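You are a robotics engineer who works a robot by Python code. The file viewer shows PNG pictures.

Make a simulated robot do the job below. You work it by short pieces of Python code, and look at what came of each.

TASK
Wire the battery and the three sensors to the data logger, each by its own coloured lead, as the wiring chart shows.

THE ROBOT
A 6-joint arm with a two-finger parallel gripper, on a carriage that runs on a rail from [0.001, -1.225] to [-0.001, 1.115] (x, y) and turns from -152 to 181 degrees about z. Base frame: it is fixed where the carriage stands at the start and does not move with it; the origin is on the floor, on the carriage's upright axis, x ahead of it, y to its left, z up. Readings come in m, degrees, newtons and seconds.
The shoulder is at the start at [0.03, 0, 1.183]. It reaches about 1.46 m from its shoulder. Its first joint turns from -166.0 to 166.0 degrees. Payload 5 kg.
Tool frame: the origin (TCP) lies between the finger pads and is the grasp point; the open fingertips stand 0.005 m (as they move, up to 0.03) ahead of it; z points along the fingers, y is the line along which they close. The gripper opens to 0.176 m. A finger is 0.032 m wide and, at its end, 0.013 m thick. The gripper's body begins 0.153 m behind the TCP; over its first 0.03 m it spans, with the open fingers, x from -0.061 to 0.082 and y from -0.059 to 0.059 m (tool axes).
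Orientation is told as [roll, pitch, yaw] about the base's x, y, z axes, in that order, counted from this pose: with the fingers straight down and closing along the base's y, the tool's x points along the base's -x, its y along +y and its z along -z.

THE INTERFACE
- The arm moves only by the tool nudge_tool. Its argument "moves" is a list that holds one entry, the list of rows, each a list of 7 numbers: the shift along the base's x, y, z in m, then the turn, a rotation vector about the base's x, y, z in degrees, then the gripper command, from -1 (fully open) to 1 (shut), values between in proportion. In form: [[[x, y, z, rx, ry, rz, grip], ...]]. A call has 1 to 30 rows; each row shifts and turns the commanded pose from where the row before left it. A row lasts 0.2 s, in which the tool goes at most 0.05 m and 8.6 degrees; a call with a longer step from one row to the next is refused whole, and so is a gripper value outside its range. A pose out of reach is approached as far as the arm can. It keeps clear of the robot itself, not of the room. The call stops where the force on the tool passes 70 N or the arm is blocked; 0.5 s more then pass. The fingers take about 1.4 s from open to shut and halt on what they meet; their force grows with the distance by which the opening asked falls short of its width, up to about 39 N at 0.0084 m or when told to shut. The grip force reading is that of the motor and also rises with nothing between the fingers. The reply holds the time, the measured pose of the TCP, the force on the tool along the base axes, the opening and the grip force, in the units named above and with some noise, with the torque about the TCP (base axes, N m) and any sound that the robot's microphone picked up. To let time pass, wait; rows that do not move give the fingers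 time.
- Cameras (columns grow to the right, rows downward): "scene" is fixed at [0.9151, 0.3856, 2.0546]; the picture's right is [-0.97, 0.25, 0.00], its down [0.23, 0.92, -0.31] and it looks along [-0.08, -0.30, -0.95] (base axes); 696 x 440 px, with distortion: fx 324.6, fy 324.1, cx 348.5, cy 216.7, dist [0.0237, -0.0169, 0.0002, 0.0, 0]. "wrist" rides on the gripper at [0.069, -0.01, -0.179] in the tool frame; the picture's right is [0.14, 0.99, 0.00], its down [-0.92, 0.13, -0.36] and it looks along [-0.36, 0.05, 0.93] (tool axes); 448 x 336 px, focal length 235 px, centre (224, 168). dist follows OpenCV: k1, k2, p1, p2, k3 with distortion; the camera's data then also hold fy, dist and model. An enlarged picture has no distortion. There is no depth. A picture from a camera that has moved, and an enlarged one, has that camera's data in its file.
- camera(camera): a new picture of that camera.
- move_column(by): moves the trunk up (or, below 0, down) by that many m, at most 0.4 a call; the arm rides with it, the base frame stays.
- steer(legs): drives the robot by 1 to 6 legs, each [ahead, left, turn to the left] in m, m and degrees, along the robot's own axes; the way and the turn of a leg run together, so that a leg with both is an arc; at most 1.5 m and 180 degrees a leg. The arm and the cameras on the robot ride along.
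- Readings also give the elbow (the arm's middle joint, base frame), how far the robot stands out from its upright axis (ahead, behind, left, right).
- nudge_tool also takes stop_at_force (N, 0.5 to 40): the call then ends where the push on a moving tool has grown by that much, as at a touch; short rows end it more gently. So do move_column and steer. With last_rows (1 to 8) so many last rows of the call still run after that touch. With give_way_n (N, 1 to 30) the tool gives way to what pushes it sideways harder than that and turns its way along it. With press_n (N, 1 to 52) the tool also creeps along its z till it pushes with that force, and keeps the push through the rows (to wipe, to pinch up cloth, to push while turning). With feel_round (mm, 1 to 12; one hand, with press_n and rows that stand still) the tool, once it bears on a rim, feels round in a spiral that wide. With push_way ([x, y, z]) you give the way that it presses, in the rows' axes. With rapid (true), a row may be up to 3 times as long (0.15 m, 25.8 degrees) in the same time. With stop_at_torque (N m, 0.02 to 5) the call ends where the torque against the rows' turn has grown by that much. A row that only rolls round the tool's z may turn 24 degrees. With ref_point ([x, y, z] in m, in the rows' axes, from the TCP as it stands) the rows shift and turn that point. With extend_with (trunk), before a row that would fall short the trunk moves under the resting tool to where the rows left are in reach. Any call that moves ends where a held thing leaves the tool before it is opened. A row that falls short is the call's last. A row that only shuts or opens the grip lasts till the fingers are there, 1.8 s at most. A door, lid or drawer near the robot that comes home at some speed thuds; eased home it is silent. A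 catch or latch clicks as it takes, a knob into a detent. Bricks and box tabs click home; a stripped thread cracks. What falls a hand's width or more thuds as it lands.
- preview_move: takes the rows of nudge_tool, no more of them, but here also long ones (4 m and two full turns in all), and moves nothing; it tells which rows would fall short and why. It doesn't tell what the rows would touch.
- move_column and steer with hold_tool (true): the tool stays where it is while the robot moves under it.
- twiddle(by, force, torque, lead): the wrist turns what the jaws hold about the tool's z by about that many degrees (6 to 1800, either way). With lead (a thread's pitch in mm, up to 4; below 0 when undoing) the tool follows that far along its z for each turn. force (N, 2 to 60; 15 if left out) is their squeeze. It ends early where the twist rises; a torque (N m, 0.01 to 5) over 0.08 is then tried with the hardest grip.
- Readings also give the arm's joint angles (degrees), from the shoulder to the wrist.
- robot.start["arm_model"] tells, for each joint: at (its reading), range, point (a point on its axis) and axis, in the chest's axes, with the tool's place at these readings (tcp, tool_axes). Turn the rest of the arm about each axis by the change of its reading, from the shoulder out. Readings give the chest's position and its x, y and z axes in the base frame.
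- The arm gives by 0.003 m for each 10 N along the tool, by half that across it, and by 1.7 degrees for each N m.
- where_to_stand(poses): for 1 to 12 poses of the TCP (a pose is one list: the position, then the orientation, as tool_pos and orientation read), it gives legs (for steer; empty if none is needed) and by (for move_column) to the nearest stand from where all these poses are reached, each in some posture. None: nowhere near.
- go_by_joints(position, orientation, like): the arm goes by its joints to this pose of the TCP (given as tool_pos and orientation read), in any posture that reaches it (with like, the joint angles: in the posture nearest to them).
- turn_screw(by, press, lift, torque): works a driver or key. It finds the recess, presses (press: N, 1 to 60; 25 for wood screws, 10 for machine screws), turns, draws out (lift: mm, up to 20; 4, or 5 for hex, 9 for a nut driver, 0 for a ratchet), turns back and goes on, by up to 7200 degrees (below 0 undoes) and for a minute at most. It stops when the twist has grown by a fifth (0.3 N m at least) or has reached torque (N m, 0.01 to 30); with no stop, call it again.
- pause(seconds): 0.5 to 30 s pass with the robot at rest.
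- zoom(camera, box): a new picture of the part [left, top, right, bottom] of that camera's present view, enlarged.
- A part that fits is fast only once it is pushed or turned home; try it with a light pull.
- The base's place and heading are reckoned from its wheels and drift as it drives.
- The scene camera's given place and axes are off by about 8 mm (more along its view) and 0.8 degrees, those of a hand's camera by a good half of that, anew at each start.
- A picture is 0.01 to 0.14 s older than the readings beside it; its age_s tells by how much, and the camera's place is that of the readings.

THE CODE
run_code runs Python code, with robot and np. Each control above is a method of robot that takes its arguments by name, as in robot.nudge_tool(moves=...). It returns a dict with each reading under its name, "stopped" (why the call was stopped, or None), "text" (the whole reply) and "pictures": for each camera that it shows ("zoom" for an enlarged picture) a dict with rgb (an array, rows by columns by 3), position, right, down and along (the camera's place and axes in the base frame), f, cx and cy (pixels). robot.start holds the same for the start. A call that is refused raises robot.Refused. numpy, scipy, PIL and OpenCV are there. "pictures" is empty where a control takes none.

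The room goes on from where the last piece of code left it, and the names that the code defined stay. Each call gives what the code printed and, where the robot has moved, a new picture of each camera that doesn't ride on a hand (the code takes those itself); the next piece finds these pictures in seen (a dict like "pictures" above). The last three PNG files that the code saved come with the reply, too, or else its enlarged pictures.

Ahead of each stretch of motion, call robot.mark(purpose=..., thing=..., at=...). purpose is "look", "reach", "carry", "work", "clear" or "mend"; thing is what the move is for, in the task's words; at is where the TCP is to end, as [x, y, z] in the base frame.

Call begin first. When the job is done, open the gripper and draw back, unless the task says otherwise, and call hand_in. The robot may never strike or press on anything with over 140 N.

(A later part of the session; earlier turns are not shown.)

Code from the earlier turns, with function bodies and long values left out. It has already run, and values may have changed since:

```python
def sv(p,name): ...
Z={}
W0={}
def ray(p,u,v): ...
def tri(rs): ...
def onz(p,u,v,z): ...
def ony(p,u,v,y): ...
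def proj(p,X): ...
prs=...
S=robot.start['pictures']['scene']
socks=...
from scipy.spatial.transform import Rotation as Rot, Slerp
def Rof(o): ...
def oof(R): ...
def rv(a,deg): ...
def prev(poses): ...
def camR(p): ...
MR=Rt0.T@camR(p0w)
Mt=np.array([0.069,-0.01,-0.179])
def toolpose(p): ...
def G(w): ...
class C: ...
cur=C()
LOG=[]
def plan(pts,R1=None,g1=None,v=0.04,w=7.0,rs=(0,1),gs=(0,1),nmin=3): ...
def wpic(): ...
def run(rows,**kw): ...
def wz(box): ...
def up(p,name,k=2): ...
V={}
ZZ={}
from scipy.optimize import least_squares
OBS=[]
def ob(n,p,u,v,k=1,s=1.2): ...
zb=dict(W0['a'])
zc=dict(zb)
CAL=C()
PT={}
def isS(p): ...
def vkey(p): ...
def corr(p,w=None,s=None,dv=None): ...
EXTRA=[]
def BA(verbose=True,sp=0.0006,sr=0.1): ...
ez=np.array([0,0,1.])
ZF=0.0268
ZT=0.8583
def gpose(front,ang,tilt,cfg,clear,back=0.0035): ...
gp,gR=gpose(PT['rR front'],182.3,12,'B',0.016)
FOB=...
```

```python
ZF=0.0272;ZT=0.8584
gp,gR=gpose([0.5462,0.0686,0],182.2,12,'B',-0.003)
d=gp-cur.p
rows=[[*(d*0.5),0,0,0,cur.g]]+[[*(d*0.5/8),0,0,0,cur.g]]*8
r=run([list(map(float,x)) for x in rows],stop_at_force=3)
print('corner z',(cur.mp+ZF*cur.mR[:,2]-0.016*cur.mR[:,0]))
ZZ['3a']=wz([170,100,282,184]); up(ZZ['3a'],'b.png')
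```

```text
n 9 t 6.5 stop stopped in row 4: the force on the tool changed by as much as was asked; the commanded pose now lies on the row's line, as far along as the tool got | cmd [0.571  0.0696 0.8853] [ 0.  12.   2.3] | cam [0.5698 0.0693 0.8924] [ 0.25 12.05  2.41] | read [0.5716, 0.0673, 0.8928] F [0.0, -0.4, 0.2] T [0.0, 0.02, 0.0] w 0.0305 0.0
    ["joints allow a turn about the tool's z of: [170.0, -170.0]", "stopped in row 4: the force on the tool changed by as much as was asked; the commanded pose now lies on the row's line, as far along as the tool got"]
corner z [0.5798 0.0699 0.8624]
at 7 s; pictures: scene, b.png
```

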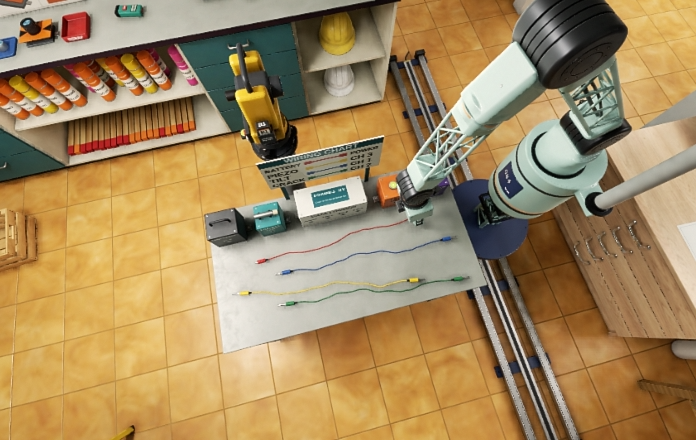

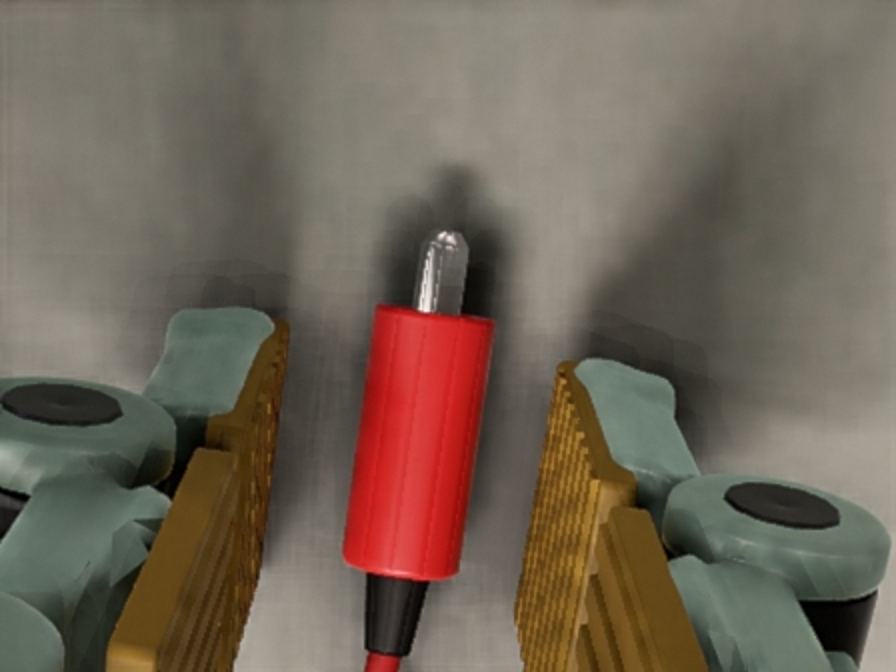

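```python
for n,k,u,v in [('rR tip','3a',448,230),('rR front','3a',435,313),('rR rear','3a',401,571),('rR boot','3a',385,652)]:
    print(n,proj(corr(ZZ[k]),PT[n])*2,(u,v))
r=run([[0.0008,0,0.0006,0,0,0,cur.g],[0,0,0,0,0,0,1.0],[0,0,0,0,0,0,1.0]])
ZZ['4a']=wz([170,100,282,184]); up(ZZ['4a'],'b.png')
```

```text
rR tip [439.5327 239.4998] (448, 230)
rR front [428.5817 320.1497] (435, 313)
rR rear [393.3081 579.5546] (401, 571)
rR boot [378.8728 658.7206] (385, 652)
n 3 t 7.6 stop None | cmd [0.5706 0.0693 0.893 ] [ 0.2 12.1  2.4] | cam [0.5714 0.0684 0.8938] [ 0.23 12.09  2.41] | read [0.5705, 0.0681, 0.8935] F [1.3, -0.4, 0.3] T [0.01, -0.01, 0.01] w 0.014 38.2
    ['mean force: [0.37, -0.05, 0.01]', "joints allow a turn about the tool's z of: [170.0, -170.0]"]
at 8 s; pictures: scene, b.png
```

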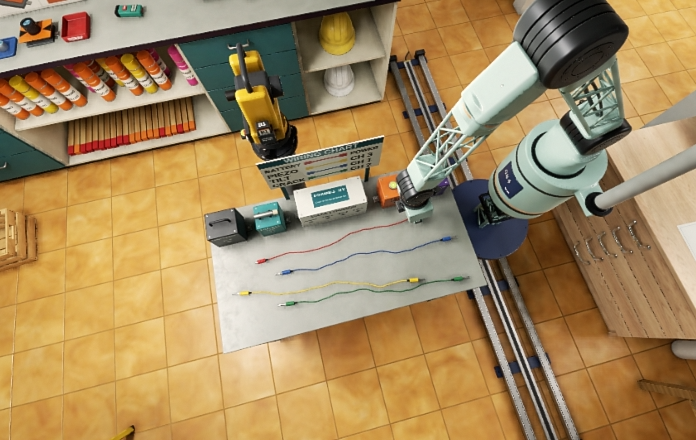

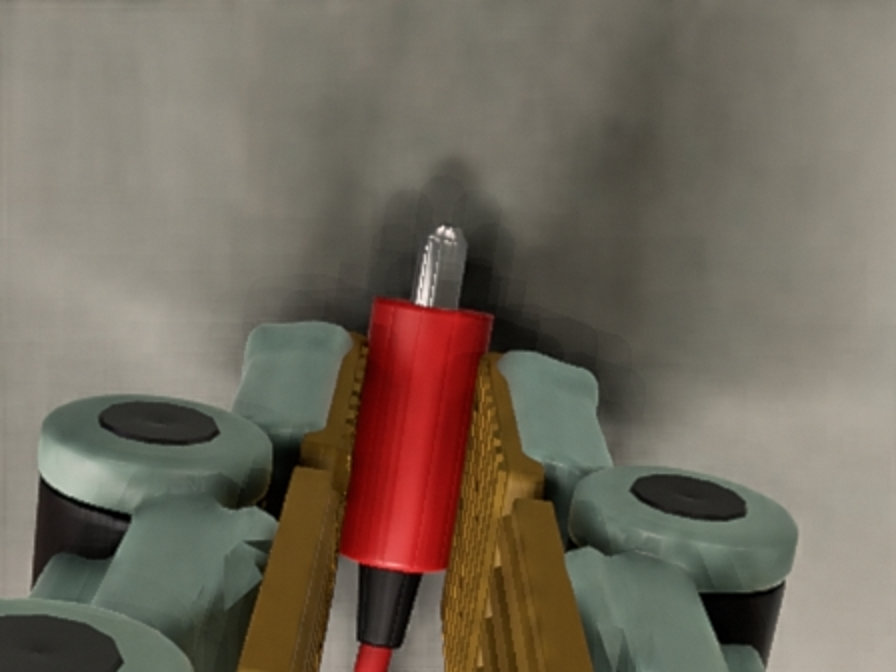

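```python
for n,(k,u,v) in socks.items(): print(n,ony(corr(Z[k]),u,v,0.001))
def tray(p,u,v):
    """ray in the tool frame"""
    Rw=MR@Rot.from_rotvec(CAL.w[3:]).as_matrix();d=Rw@np.array([(u-p['cx'])/p['f'],(v-p['cy'])/p['f'],1]);return Mt+MR@CAL.w[:3],d/np.linalg.norm(d)
def inhand(p,u,v,tp,tR,z):
    o,d=tray(p,u,v);s=(z-(tp+tR@o)[2])/(tR@d)[2];return o+s*d
tp=np.array([0.571,0.0687,0.8933]);tR=Rof([0.2,12.05,2.4])
tip=inhand(ZZ['4a'],447/2,225/2,tp,tR,0.8655);boot=inhand(ZZ['4a'],380/2,644/2,tp,tR,0.8655)
print(tip,boot,(tip-boot)/np.linalg.norm(tip-boot))
SK={n:ony(corr(Z[k]),u,v,0.001) for n,(k,u,v) in socks.items()}
Ri=Rof([0,12,90])
goal=SK['power']+[0,0.07,0.003]-Ri@tip
robot.mark(purpose='carry',thing='red lead plug to the logger POWER socket',at=list(map(float,SK['power']-Ri@tip)))
rows=plan([[0.57,0.075,1.0],[0.8,0.10,0.99],[0.94,0.11,0.95],goal],Ri,v=0.032,w=6,rs=(0.08,0.85))
r=run(rows)
V[5]=wpic(); up(V[5],'a.png')
z=robot.zoom(camera='scene',box=[220,160,480,325])['pictures']['zoom']; sv(z,'c.png')
```

```text
bat [1.2678 0.001  0.8965]
piezo [1.1062 0.001  0.8965]
power [0.961  0.001  0.8983]
ch1 [0.8955 0.001  0.8976]
ch2 [0.8373 0.001  0.8992]
ch3 [0.7794 0.001  0.8997]
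tilt [0.6349 0.001  0.8984]
crack [0.474  0.001  0.8995]
[0.0279 0.0007 0.0344] [-0.0205 -0.0002  0.024 ] [0.9778 0.0178 0.2088]
n 21 t 12.3 stop None | cmd [0.9618 0.1055 0.9291] [-0. 12. 90.] | cam [0.9612 0.1063 0.928 ] [-0.38 12.22 90.  ] | read [0.9623, 0.1051, 0.9294] F [-0.2, 0.2, -0.8] T [0.01, -0.02, 0.01] w 0.014 38.4
    ["joints allow a turn about the tool's z of: [240.0, -100.0]"]
at 13 s; pictures: scene, a.png, c.png
```

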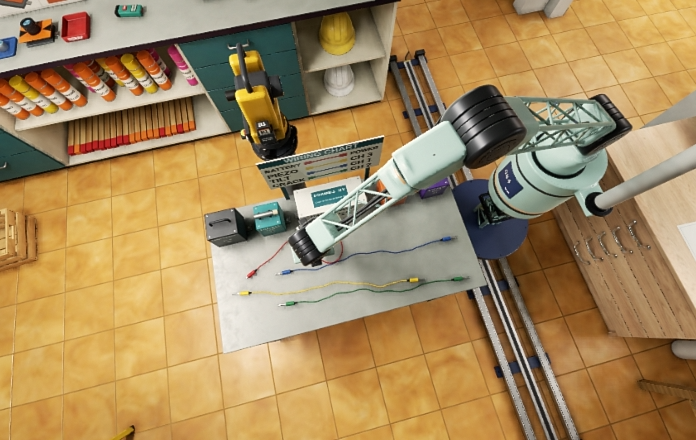

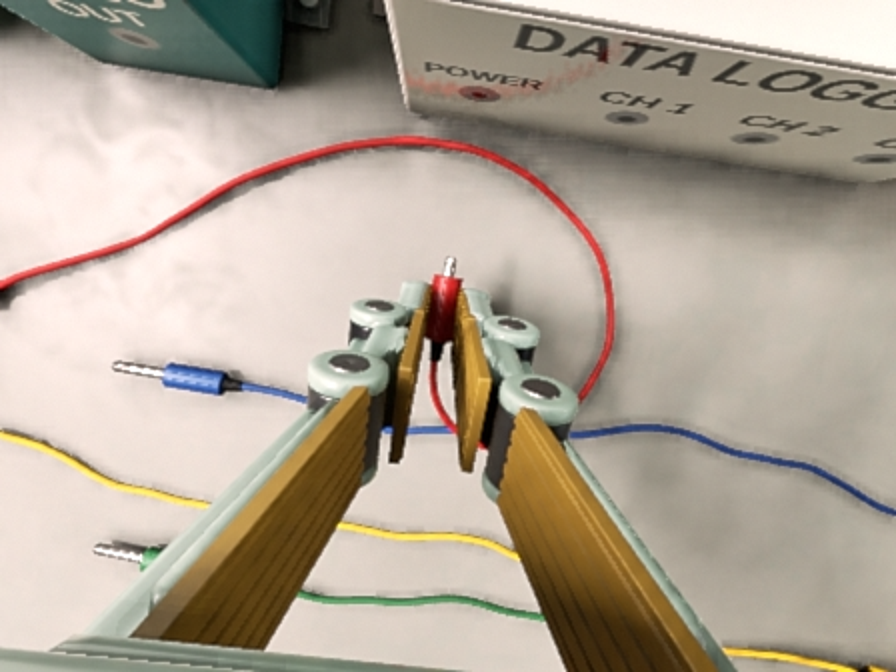

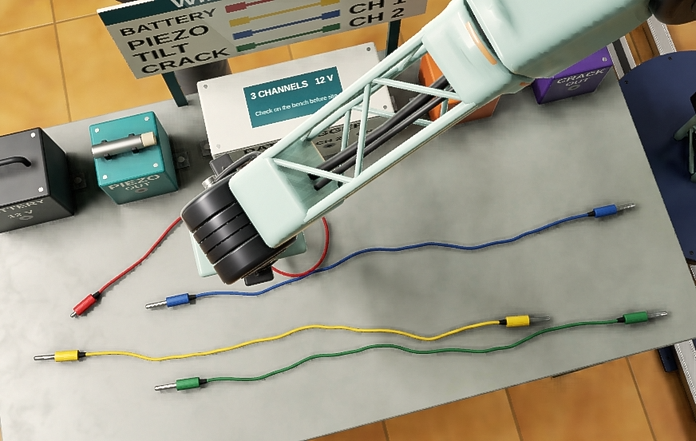

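```python
ZZ['5a']=wz([190,10,340,122]); up(ZZ['5a'],'a.png')
ZZ['5b']=wz([170,100,282,184]); up(ZZ['5b'],'b.png')
ZZ['5c']=wz([336,30,448,114]); up(ZZ['5c'],'c.png')
```

```text
at 13 s; pictures: a.png, b.png, c.png
```

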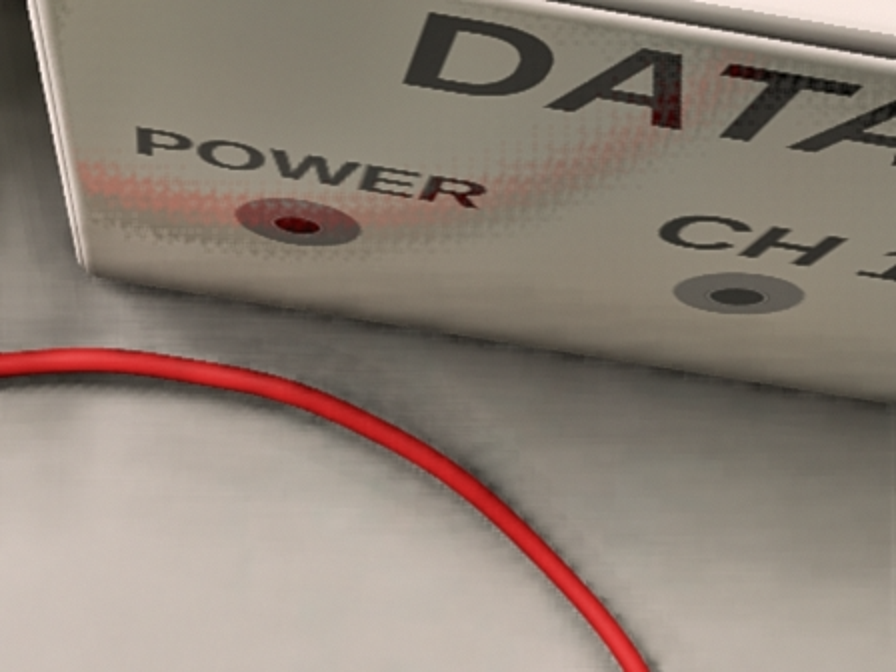

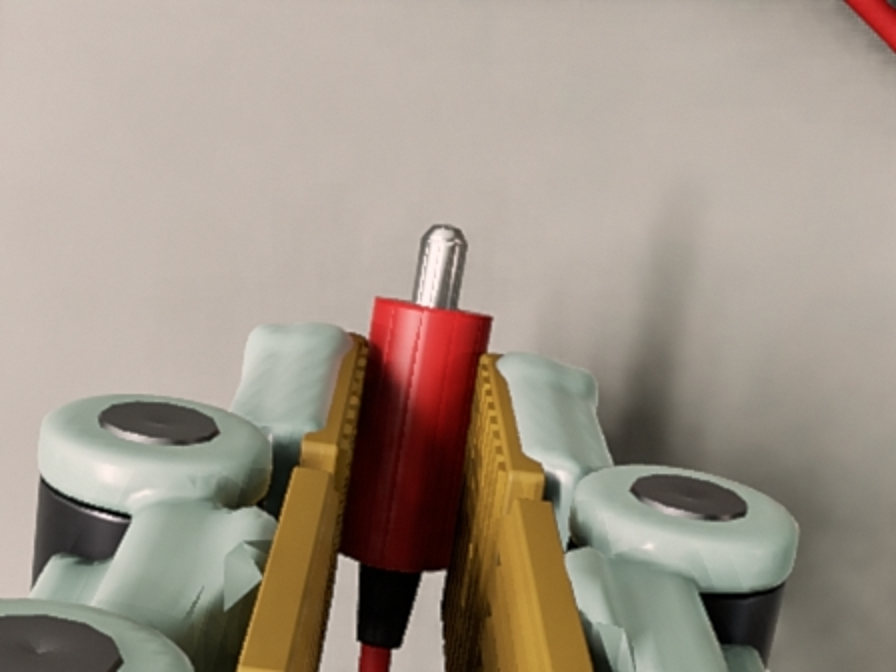

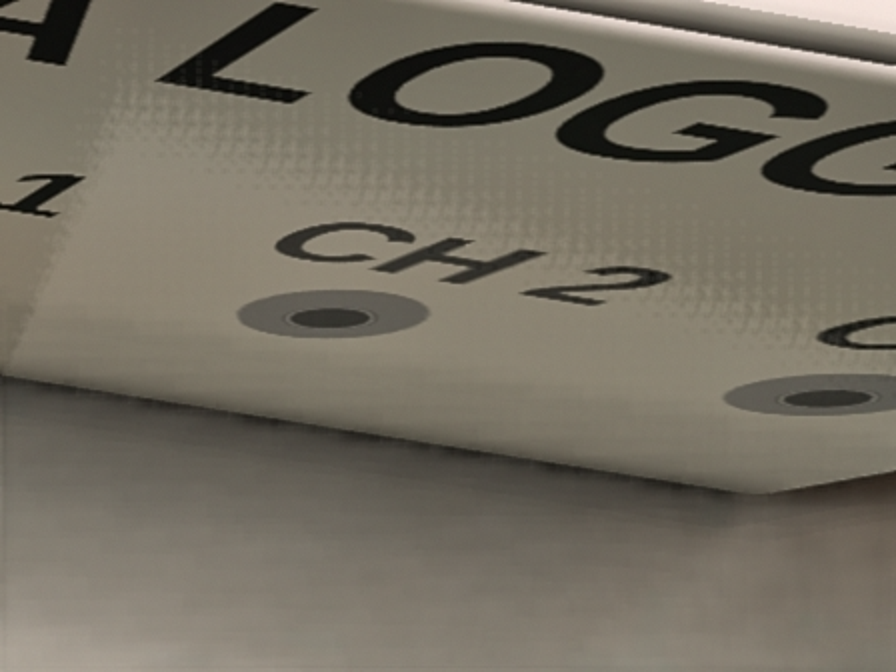

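```python
for n,(k,u,v) in socks.items():
    if n!='crack': ob(n,Z[k],u,v)
ob('power',ZZ['5a'],298,222,2,.8);ob('ch1',ZZ['5a'],739,293,2,.8);ob('ch2',ZZ['5c'],333,314,2,.8);ob('ch3',ZZ['5c'],829,395,2,1.2);ob('piezo',V[5],136,38,2,.6)
ob('bL tip',Z['d'],359,182);ob('bL boot',Z['d'],497,154);ob('gL tip',Z['d'],384,406)
ob('bL tip',V[5],111,367,2,.6);ob('bL boot',V[5],243,385,2,.6);ob('gL tip',V[5],93,550,2,.6)
SN=['bat','piezo','power','ch1','ch2','ch3','tilt','crack']
EXTRA.append(lambda P:[(P[n][1]-P['power'][1])/0.0003 for n in SN if n in P])
EXTRA.append(lambda P:[(P[n][2]-P['power'][2])/0.0003 for n in ['ch1','ch2','ch3'] if n in P])
EXTRA.append(lambda P:[(P[n][2]-P['rR tip'][2])/0.0005 for n in P if n.endswith(' tip') or n.endswith(' boot')])
BA(sp=0.0007,sr=0.15)
def cv(p): return corr(p,dv=CAL.dv.get(vkey(p)))
for k,u,v in [('5a',200,297),('5a',500,343),('5a',850,397),('5c',100,392),('5c',600,471)]: print(onz(cv(ZZ[k]),u/2,v/2,PT['rR tip'][2]-0.007))
```

```text
mount(tool) [0.0022 0.0023 0.0003] [ 0.0462  0.3679 -0.3172] sd [0.0005 0.0011 0.0026] [0.1514 0.1205 0.1013]
scene [ 0.0045 -0.0018 -0.0013] [ 0.4499 -0.0939 -0.1858]
finger [0.0158 0.0001] {'open': np.float64(0.0035), '36': np.float64(0.0285)} [0.0028 0.0028]
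pur -x -y [ 0.4407 -0.0771  0.9583] [0.001  0.0008 0.0029]
pur +x -y [ 0.5089 -0.0773  0.9582] [0.0009 0.0007 0.0029]
pur +x +y [ 0.509  -0.0093  0.9582] [0.0008 0.0006 0.0029]
pur -x +y [ 0.4409 -0.0092  0.9583] [0.001  0.0008 0.0029]
pur tab [ 0.5318 -0.0433  0.8625] [0.0009 0.0007 0.003 ]
or -x-y [ 0.601  -0.0775  0.9582] [0.0008 0.0007 0.0029]
or +x-y [ 0.6689 -0.0775  0.9581] [0.0008 0.0007 0.0029]
or +x+y [ 0.669  -0.0094  0.9583] [0.0009 0.0008 0.0029]
or -x+y [ 0.6011 -0.0095  0.9583] [0.0008 0.0006 0.0029]
bubble [ 0.6352 -0.0435  0.9665] [0.0008 0.0006 0.0029]
or tab [ 0.5778 -0.0431  0.863 ] [0.0009 0.0007 0.003 ]
crack [0.4747 0.002  0.9026] [0.0017 0.0009 0.0047]
rR tip [0.5367 0.0681 0.8658] [0.0008 0.0006 0.0031]
rR front [0.5458 0.0684 0.8681] [0.0008 0.0006 0.0036]
rR rear [0.576  0.0698 0.8673] [0.0008 0.0006 0.0034]
rR boot [0.5858 0.0698 0.866 ] [0.0008 0.0006 0.0031]
bR tip [0.4342 0.1811 0.8658] [0.0011 0.0009 0.0031]
bR boot [0.5045 0.1784 0.8659] [0.001  0.0008 0.0031]
yR tip [0.6018 0.3033 0.8656] [0.0009 0.0009 0.0031]
yR boot [0.6709 0.2919 0.8658] [0.0008 0.0009 0.0031]
piezo [1.103  0.002  0.9025] [0.0012 0.0009 0.0033]
power [0.959 0.002 0.903] [0.0007 0.0009 0.0034]
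ch1 [0.894 0.002 0.903] [0.0007 0.0009 0.0034]
ch2 [0.8362 0.002  0.903 ] [0.0007 0.0009 0.0034]
ch3 [0.7785 0.002  0.903 ] [0.0009 0.0009 0.0034]
bL tip [1.1325 0.1544 0.866 ] [0.0011 0.0011 0.0031]
bL boot [1.063  0.1563 0.8656] [0.001  0.001  0.0031]
gL tip [1.1393 0.2634 0.866 ] [0.0012 0.0012 0.0031]
rms 0.38123313177226553 bad []
fres [-0.1  0.8 -0.1 -0.2 -1.4  0.   0.7 -0.   0.1  0.1  0.4 -0.4 -0.1  0.1 -0.2 -0.2  0.4  0.3  0.1 -0.5  0.   0.4]
dv [0.0003 0.0004 0.0005]
[0.9721 0.0017 0.8588]
[0.919  0.0014 0.8588]
[0.8556 0.0011 0.8588]
[0.8378 0.0013 0.8588]
[0.7679 0.0012 0.8588]
at 13 s; pictures: none, as the robot has not moved
```

```python
ZP=0.8658
tip=inhand(ZZ['4a'],447/2,225/2,tp,tR,ZP);boot=inhand(ZZ['4a'],380/2,644/2,tp,tR,ZP);print(tip,boot)
sk=np.array([0.959,0.0015,0.903])
Ri=Rof([0,12,89.3])
r=run(plan([cur.p+[0,-0.03,0.002],sk+[0,0.004,0]-Ri@tip],Ri,v=0.02))
ZZ['6a']=wz([170,86,282,170]); up(ZZ['6a'],'b.png')
V[6]=wpic(); up(V[6],'a.png')
print('pred socket',proj(corr(ZZ['6a']),sk)*2)
```

```text
[0.0283 0.0007 0.0342] [-0.0199 -0.0003  0.0239]
n 6 t 14.3 stop None | cmd [0.9601 0.0403 0.9305] [ 0.  12.  89.3] | cam [0.9595 0.0399 0.9302] [-0.19 12.15 89.55] | read [0.961, 0.0392, 0.9312] F [0.6, -0.4, 0.8] T [0.08, -0.02, 0.01] w 0.014 38.7
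    ["joints allow a turn about the tool's z of: [240.0, -100.0]"]
pred socket [448.9505 302.9688]
at 15 s; pictures: scene, b.png, a.png
```

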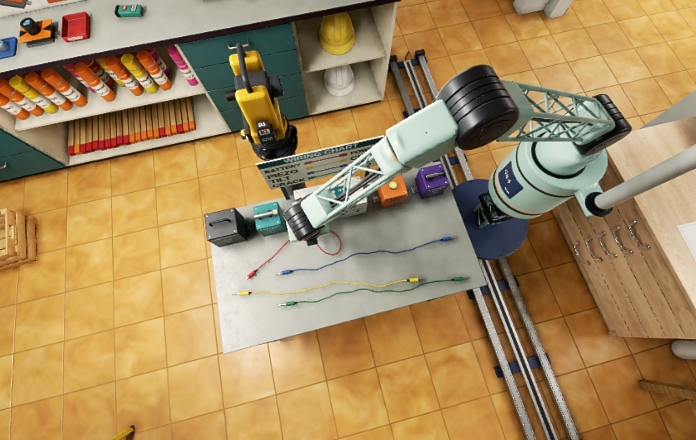

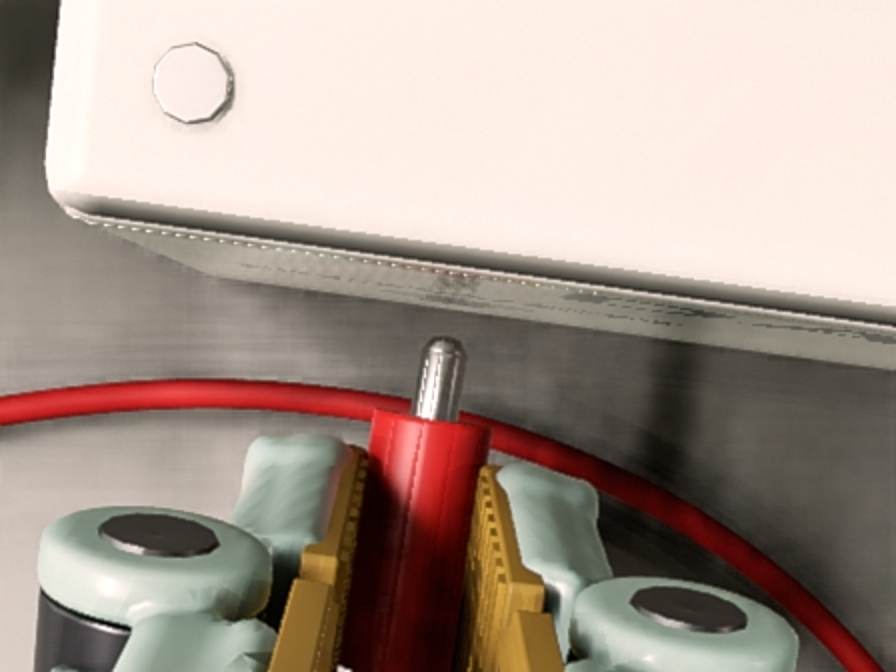

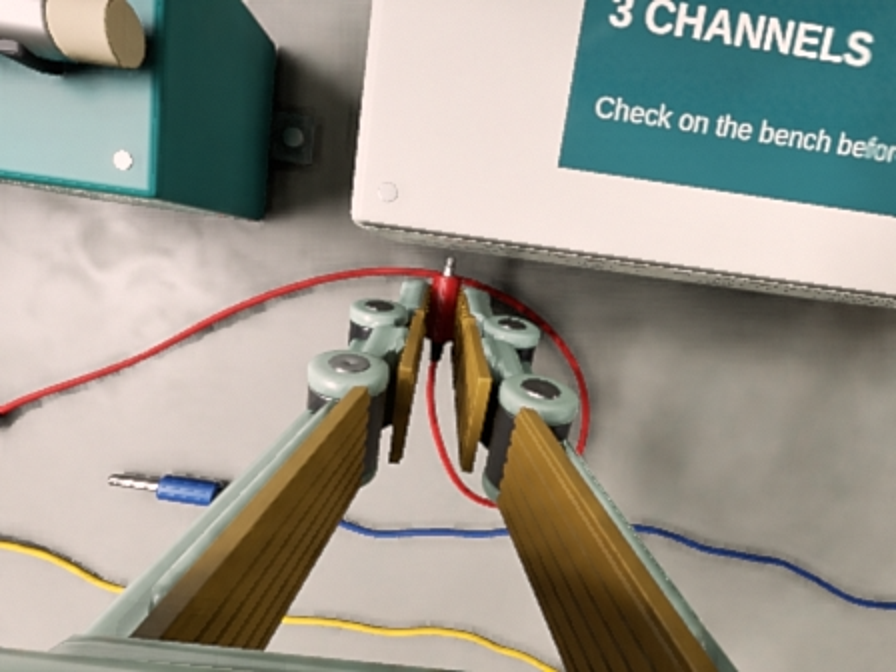

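```python
robot.mark(purpose='work',thing='red lead plug into the logger POWER socket',at=list(map(float,cur.p+[0,-0.0135,0])))
pre=cur.p.copy()
r=run([[0,-0.002,0,0,0,0,1.0]]*8,stop_at_force=8)
print('travel',cur.mp-pre)
ZZ['7a']=wz([170,86,282,170]); up(ZZ['7a'],'b.png')
```

```text
n 8 t 17.0 stop stopped in row 8: the force on the tool changed by as much as was asked; the commanded pose now lies on the row's line, as far along as the tool got | cmd [0.9601 0.0243 0.9305] [ 0.  12.  89.3] | cam [0.96   0.0315 0.9306] [-0.3  11.72 89.4 ] | read [0.9599, 0.0295, 0.9312] F [-1.5, 2.4, 0.3] T [0.03, 0.01, -0.05] w 0.0136 38.6
    ["joints allow a turn about the tool's z of: [240.0, -100.0]", "stopped in row 8: the force on the tool changed by as much as was asked; the commanded pose now lies on the row's line, as far along as the tool got"]
travel [-0.0001 -0.0088  0.    ]
at 17 s; pictures: scene, b.png
```

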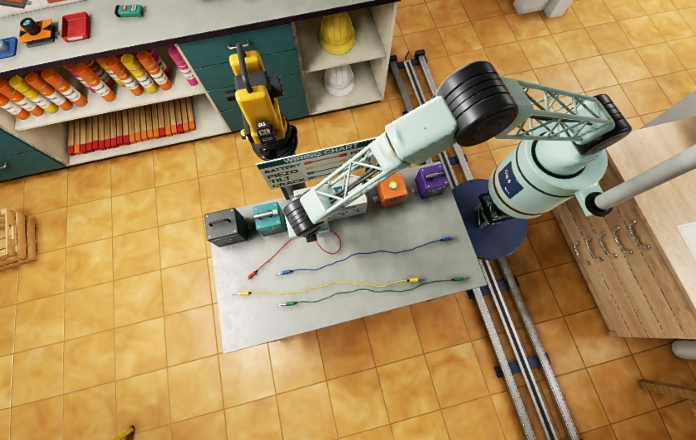

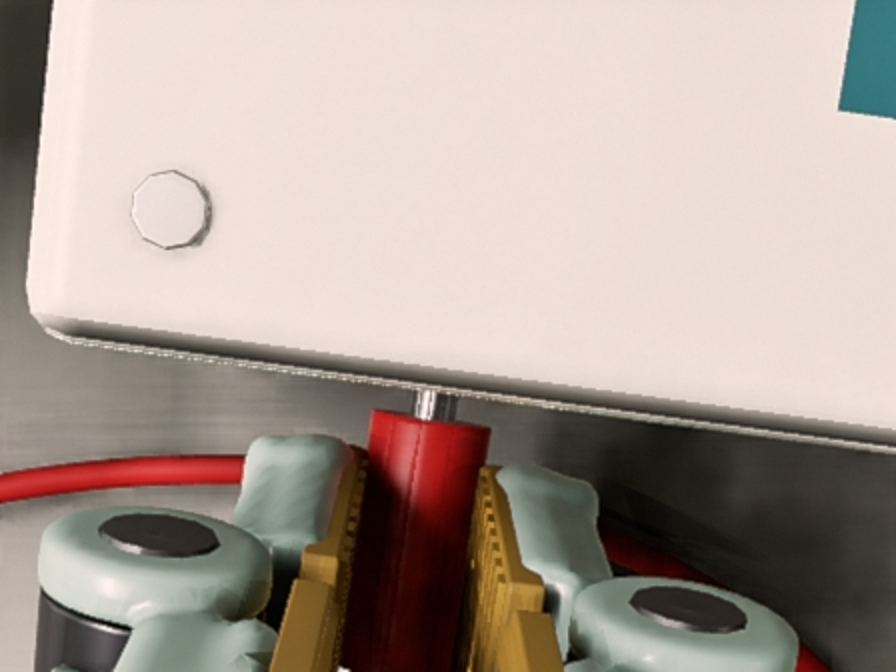

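```python
r=run([[0,-0.0015,0,0,0,0,1.0]]*9,stop_at_force=22)
print('travel',cur.mp-pre)
ZZ['8a']=wz([170,86,282,170]); up(ZZ['8a'],'b.png')
```

```text
n 9 t 19.0 stop None | cmd [0.96   0.018  0.9306] [-0.3 11.7 89.4] | cam [0.9597 0.0259 0.9307] [-0.17 11.02 89.26] | read [0.9608, 0.0245, 0.9317] F [-2.0, 23.1, 1.3] T [0.55, 0.08, 0.0] w 0.0136 38.2
    ["joints allow a turn about the tool's z of: [240.0, -90.0]", 'heard: snap']
travel [-0.0005 -0.0143  0.0002]
at 19 s; pictures: scene, b.png
```

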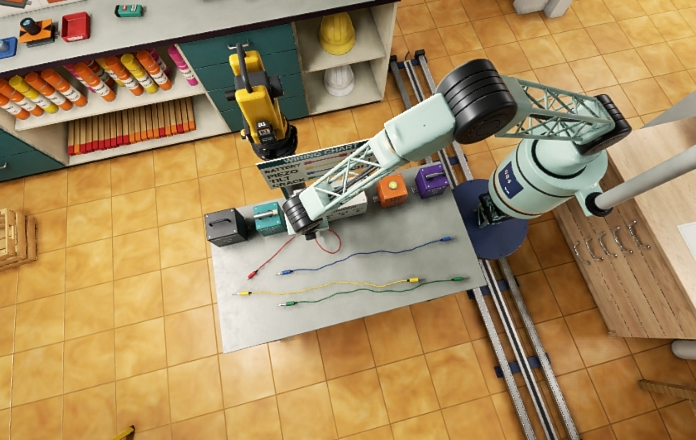

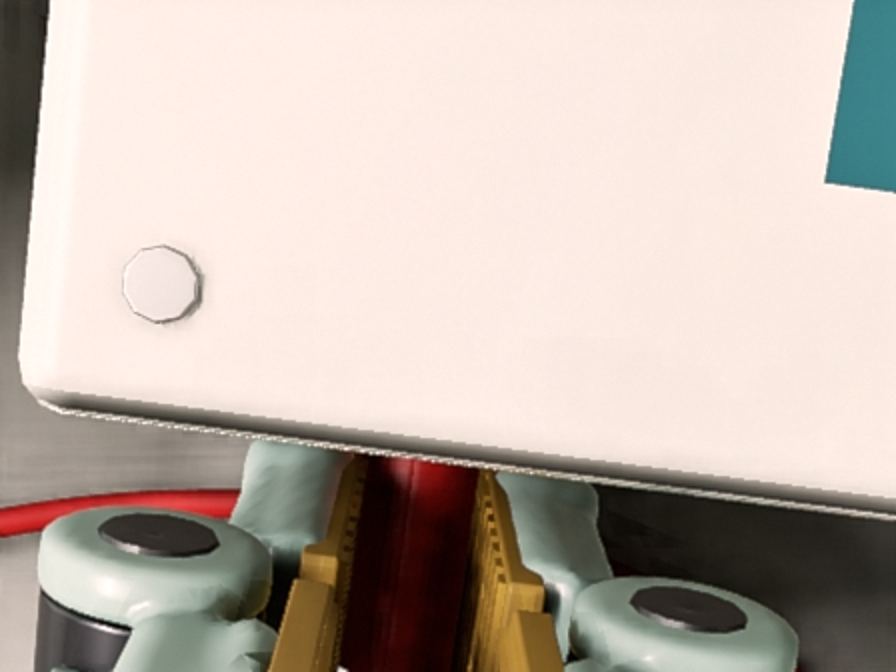

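```python
def sz(box): return robot.zoom(camera='scene',box=list(map(float,box)))['pictures']['zoom']
Z['g']=sz([225,245,320,305]); sv(Z['g'],'a.png')
```

```text
at 19 s; pictures: a.png
```

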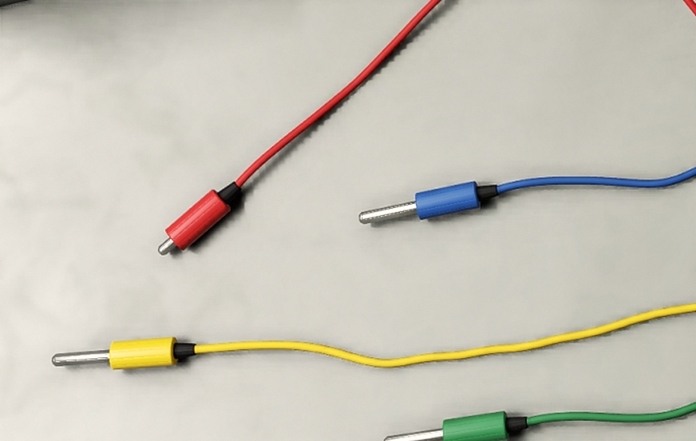

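```python
ZF=0.03;ZT=0.8598
def plug(p,tipuv,bootuv,k=1,L=0.0402):
    a=onz(p,tipuv[0]/k,tipuv[1]/k,ZP);b=onz(p,bootuv[0]/k,bootuv[1]/k,ZP);d=(a-b)/np.linalg.norm(a-b)
    ang=np.degrees(np.arctan2(d[1],d[0]));print('tip',a,'boot',b,'len',np.linalg.norm(a-b).round(4),'ang',ang.round(1));return b+L*d,ang
fr,an=plug(corr(Z['g']),(159,253),(239,186))
def prev(poses):
    rows=[];p,R=cur.p,cur.R
    for q,Q in poses:
        rows.append([*(np.array(q)-p),*np.degrees(Rot.from_matrix(Q@R.T).as_rotvec()),0.5]);p,R=np.array(q),Q
    print(robot.preview_move(moves=[[list(map(float,r)) for r in rows]])['text'])
def wr(p,R): return np.linalg.norm(p-0.333*R[:,2]-np.array([0.03,0,1.183])).round(3)
for t in (12,15,18):
    gp,gR=gpose(fr,an,t,'A',0.0008);print(t,gp,wr(gp,gR))
    for ph in (22,26,30):
        Rb=rv([0,1,0],-ph)@Rof([0,-t,-90]);tb=np.array([-0.028,0,0.035]);pb=np.array([1.265,0.0015,0.903])-Rb@tb
        print('   ',ph,pb,wr(pb,Rb))
gp,gR=gpose(fr,an,15,'A',0.0008);Rb=rv([0,1,0],-26)@Rof([0,-15,-90]);pb=np.array([1.265,0.0015,0.903])-Rb@tb
prev([(cur.p+[0,0.03,0.06],cur.R),(gp+[0,0,0.04],gR),(gp,gR),(gp+[0,0,0.08],gR),(pb+[0,0.06,0],Rb),(pb+[0,-0.02,0],Rb)])
```

```text
tip [1.2314 0.1468 0.8658] boot [1.1877 0.1236 0.8658] len 0.0494 ang 28.0
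12 [1.2008 0.1305 0.8933] 1.115
    22 [1.2544 0.0362 0.9293] 1.108
    26 [1.2525 0.0362 0.9285] 1.086
    30 [1.2508 0.0362 0.9276] 1.064
15 [1.1996 0.1299 0.8937] 1.098
    22 [1.2551 0.0376 0.9276] 1.112
    26 [1.2534 0.0376 0.9269] 1.09
    30 [1.2517 0.0376 0.926 ] 1.068
18 [1.1985 0.1293 0.8941] 1.081
    22 [1.2558 0.0389 0.9258] 1.117
    26 [1.2542 0.0389 0.9251] 1.095
    30 [1.2527 0.0389 0.9243] 1.074
every row is in reach
at 19 s; pictures: scene
```

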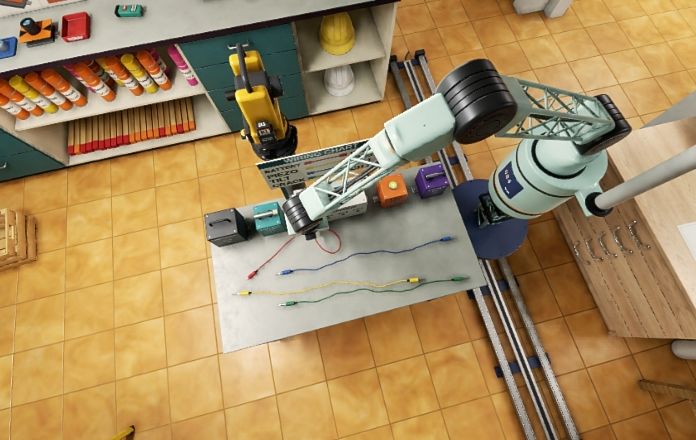

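```python
def check(rows):
    p,R=cur.p.copy(),cur.R.copy();m=0
    for x in rows:
        p=p+x[:3];R=Rot.from_rotvec(np.radians(x[3:6])).as_matrix()@R;m=max(m,wr(p,R))
    t=robot.preview_move(moves=[rows])['text'];print('max wrist',m,t);return t.startswith('every row')
def release(back,w=0.03):
    return run([[0,back,0,0,0,0,1.0],[0,0,0,0,0,0,G(w)]])
robot.mark(purpose='clear',thing='red lead plug in the logger POWER socket',at=list(map(float,cur.p+[0,0.007,0])))
r=release(0.007)
gp,gR=gpose(fr,an,16,'A',0.0008)
robot.mark(purpose='reach',thing='red lead, other plug',at=list(map(float,gp)))
rows=plan([cur.p+[0,0.012,0.075],cur.p+[0.06,0.08,0.075],gp+[-0.01,0,0.08],gp+[0,0,0.02]],gR,v=0.04,rs=(0.18,0.85))
if check(rows):
    r=run(rows)
    V[9]=wpic(); up(V[9],'a.png')
    ZZ['9a']=wz([160,130,272,214]); up(ZZ['9a'],'b.png')
    sv(sz([220,170,410,290]),'c.png')
```

```text
n 2 t 20.4 stop None | cmd [0.96   0.025  0.9306] [-0.3 11.7 89.4] | cam [0.9604 0.0252 0.9308] [-0.35 12.1  89.18] | read [0.9606, 0.0244, 0.9303] F [-0.1, -0.3, 0.3] T [0.03, 0.0, 0.02] w 0.0296 0.1
    ["joints allow a turn about the tool's z of: [240.0, -100.0]"]
max wrist 1.093 every row is in reach
n 17 t 24.2 stop None | cmd [1.1993 0.1297 0.9138] [ -0. -16.  28.] | cam [1.2004 0.1308 0.9148] [  0.07 -15.97  27.82] | read [1.1997, 0.1288, 0.9144] F [0.3, 1.3, 0.8] T [-0.01, -0.02, 0.0] w 0.0296 0.1
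    ["joints allow a turn about the tool's z of: [190.0, -140.0]"]
at 24 s; pictures: scene, a.png, b.png, c.png
```

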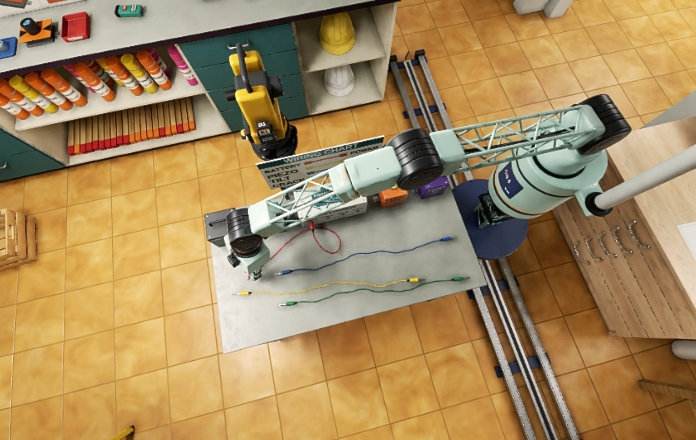

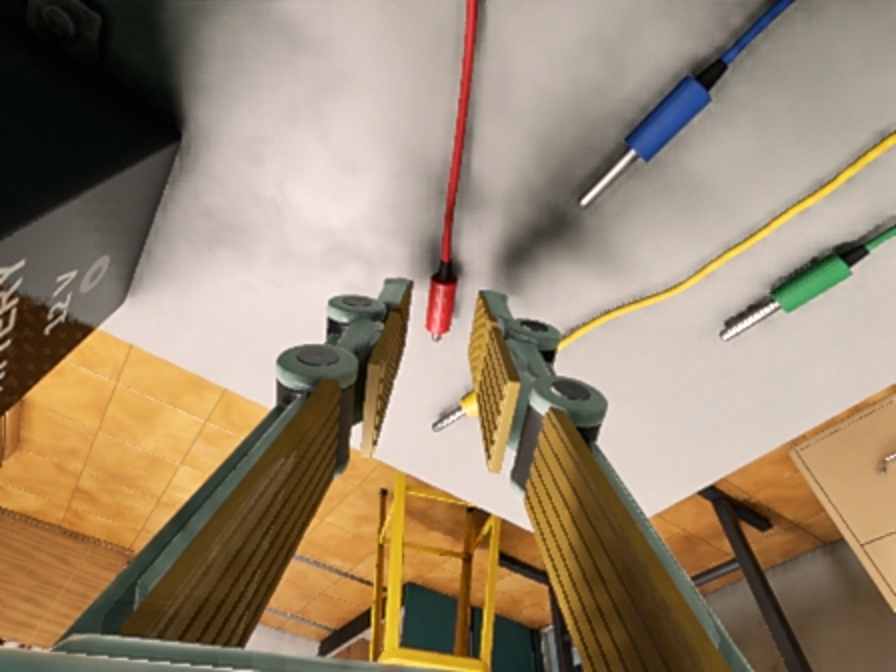

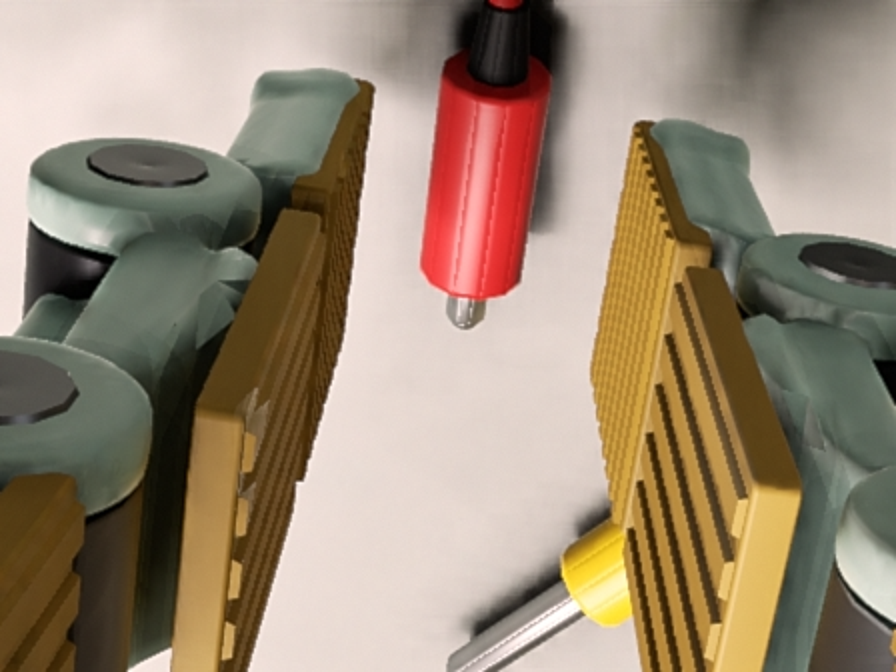

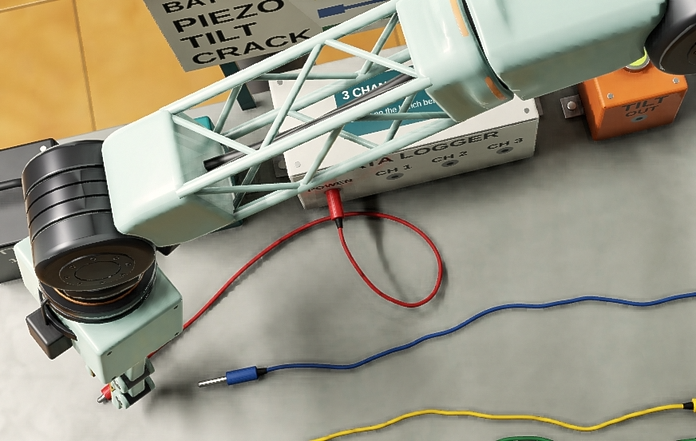

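```python
ob('bL tip',V[9],581,206,2,.7);ob('bL boot',V[9],723,62,2,.6);ob('gL tip',V[9],721,337,2,.7);ob('bat',V[9],95,274,2,.5)
ob('yL tip',Z['d'],52,324);ob('yL tip',V[9],432,429,2,.9)
ob('rL tip',Z['g'],159,253);ob('rL boot',Z['g'],239,186);ob('rL tip',ZZ['9a'],464,323,2,1.5);ob('rL boot',ZZ['9a'],506,2,2,1.5)
BA(verbose=['bat','power','piezo','rL tip','rL boot','bL tip','bL boot','yL tip','rR tip'],sp=0.0007,sr=0.15)
q=cv(ZZ['9a']);print(onz(q,497/2,72/2,ZP),onz(q,465/2,310/2,ZP), CAL.dv[vkey(q if False else ZZ['9a'])])
```

```text
mount(tool) [ 0.0027  0.0022 -0.002 ] [-0.0072  0.3825 -0.3277] sd [0.0005 0.001  0.0021] [0.1443 0.1158 0.0904]
scene [ 0.0069 -0.0025 -0.0047] [ 0.4396 -0.221  -0.1953]
finger [0.0159 0.0002] {'open': np.float64(0.0015), '36': np.float64(0.0268)} [0.0023 0.0024]
rR tip [0.537  0.0682 0.8684] [0.0008 0.0006 0.0026]
bat [1.2642 0.0022 0.9052] [0.0016 0.0007 0.0028]
piezo [1.1038 0.0022 0.9043] [0.0011 0.0007 0.0029]
power [0.9594 0.0022 0.9054] [0.0007 0.0007 0.0028]
bL tip [1.1328 0.155  0.8686] [0.0009 0.0008 0.0026]
bL boot [1.0634 0.157  0.8682] [0.0008 0.0007 0.0026]
yL tip [1.2907 0.1861 0.8683] [0.0014 0.001  0.0026]
rL tip [1.2321 0.1474 0.8684] [0.0012 0.0008 0.0026]
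rL boot [1.1892 0.1238 0.8684] [0.0011 0.0008 0.0026]
rms 0.3824496428096559 bad []
fres [ 0.1  1.   0.   0.1 -1.6  0.2  0.5  0.2  0.1  0.1  0.4 -0.4 -0.1  0.1 -0.2 -0.3  0.4  0.3  0.2 -0.5  0.1  0.4]
dv [0.0004 0.0003 0.0006]
[1.1992 0.1292 0.8658] [1.2319 0.1473 0.8658] [-0.0003 -0.0002 -0.0004 -0.0007  0.0012  0.0003]
at 24 s; pictures: none, as the robot has not moved
```

```python
ZP=PT['rR tip'][2]
def frontof(n):
    a,b=PT[n+' tip'],PT[n+' boot'];d=a-b;d[2]=0;d/=np.linalg.norm(d);return b+0.0402*d,np.degrees(np.arctan2(d[1],d[0]))
fr,an=frontof('rL');gp,gR=gpose(fr,an,16,'A',0.0005);print(fr,an,gp)
def grasp(gp,gR):
    rows=plan([gp],gR,v=0.012)
    rows+=[[0,0,0,0,0,0,cur.g],[0,0,0,0,0,0,1.0],[0,0,0,0,0,0,1.0]]
    return run(rows)
r=grasp(gp,gR)
ZZ['10a']=wz([160,130,272,214]); up(ZZ['10a'],'b.png')
def best():
    r=LOG[-1];return (cur.p*2+cur.mp+np.array(r['tool_pos']))/4,Rot.from_matrix([cur.R,cur.mR,Rof(r['orientation'])]).mean().as_matrix()
tp,tR=best()
```

```text
[1.2244 0.1432 0.8684] 28.821576993845078 [1.2007 0.1301 0.8935]
n 6 t 26.1 stop None | cmd [1.2007 0.1301 0.8935] [  0.  -16.   28.8] | cam [1.2009 0.1305 0.8932] [  0.03 -15.79  28.75] | read [1.2006, 0.1282, 0.8937] F [0.3, -0.2, 0.2] T [0.01, 0.03, -0.05] w 0.0136 39.1
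    ['mean force: [0.14, -0.01, 0.04]', "joints allow a turn about the tool's z of: [200.0, -140.0]"]
at 26 s; pictures: scene, b.png
```

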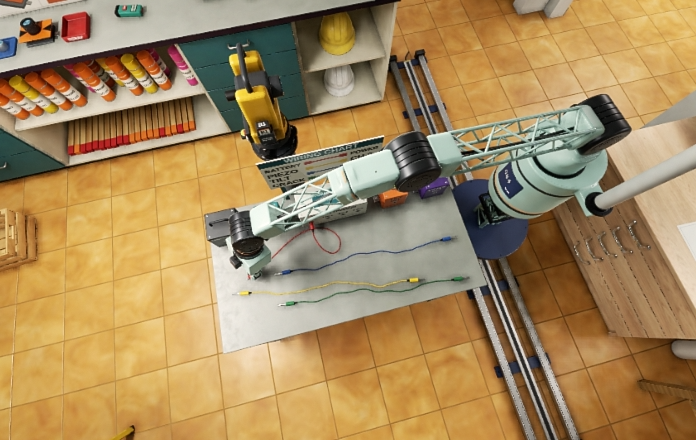

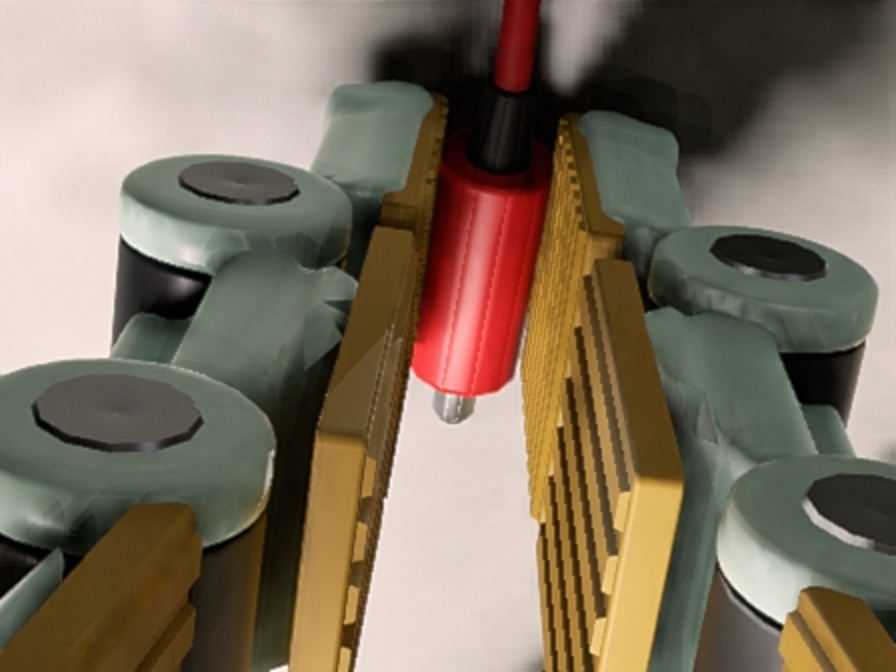

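```python
def held(p,tipc,bootuv,tp,tR):
    a=inhand(p,tipc[0]/2,tipc[1]/2,tp,tR,ZP);b=inhand(p,bootuv[0]/2,bootuv[1]/2,tp,tR,ZP);ax=(a-b)/np.linalg.norm(a-b)
    print('tip',a,'boot',b,'len',np.linalg.norm(a-b).round(4),'axis',ax);return a,ax
def Rins(ax,cfg,roll=0):
    R=Rof([0,12,90]) if cfg=='B' else Rof([0,-16,-90])
    a=R@ax;t=np.array([0,-1.,0]);c=np.cross(a,t)
    R=Rot.from_rotvec(c/np.linalg.norm(c)*np.arcsin(np.linalg.norm(c))).as_matrix()@R
    return rv([0,1,0],-roll)@R
tc,ax=held(ZZ['10a'],(453,403),(512,83),tp,tR);tip=tc+0.0025*ax
Ri=Rins(ax,'A',27);print(oof(Ri))
sk=np.array([PT['bat'][0],PT['power'][1],PT['power'][2]])
goal=sk+[0,0.015,0]-Ri@tip
robot.mark(purpose='carry',thing='red lead plug to the battery socket',at=list(map(float,sk-Ri@tip)))
rows=plan([cur.p+[0,0,0.09],[1.23,0.11,0.97],goal+[0,0.03,0.005],goal],Ri,v=0.025,w=6.5,rs=(0.12,0.9))
if check(rows):
    r=run(rows)
    V[11]=wpic(); up(V[11],'a.png')
    ZZ['11a']=wz([160,130,272,214]); up(ZZ['11a'],'b.png')
    sv(sz([200,170,390,290]),'c.png')
```

```text
tip [-0.0249 -0.0007  0.0332] boot [0.0199 0.0002 0.0205] len 0.0466 axis [-0.9616 -0.019   0.2739]
[ 27.9763 -14.6168 -96.4149]
max wrist 1.095 every row is in reach
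n 26 t 32.3 stop None | cmd [1.2529 0.0528 0.9279] [ 28.  -14.6 -96.4] | cam [1.2547 0.0546 0.9287] [ 28.07 -14.56 -96.01] | read [1.2537, 0.0522, 0.9278] F [0.1, 0.3, 0.2] T [0.0, 0.03, -0.03] w 0.0136 38.6
    ["joints allow a turn about the tool's z of: [50.0, -280.0]"]
at 32 s; pictures: scene, a.png, b.png, c.png
```

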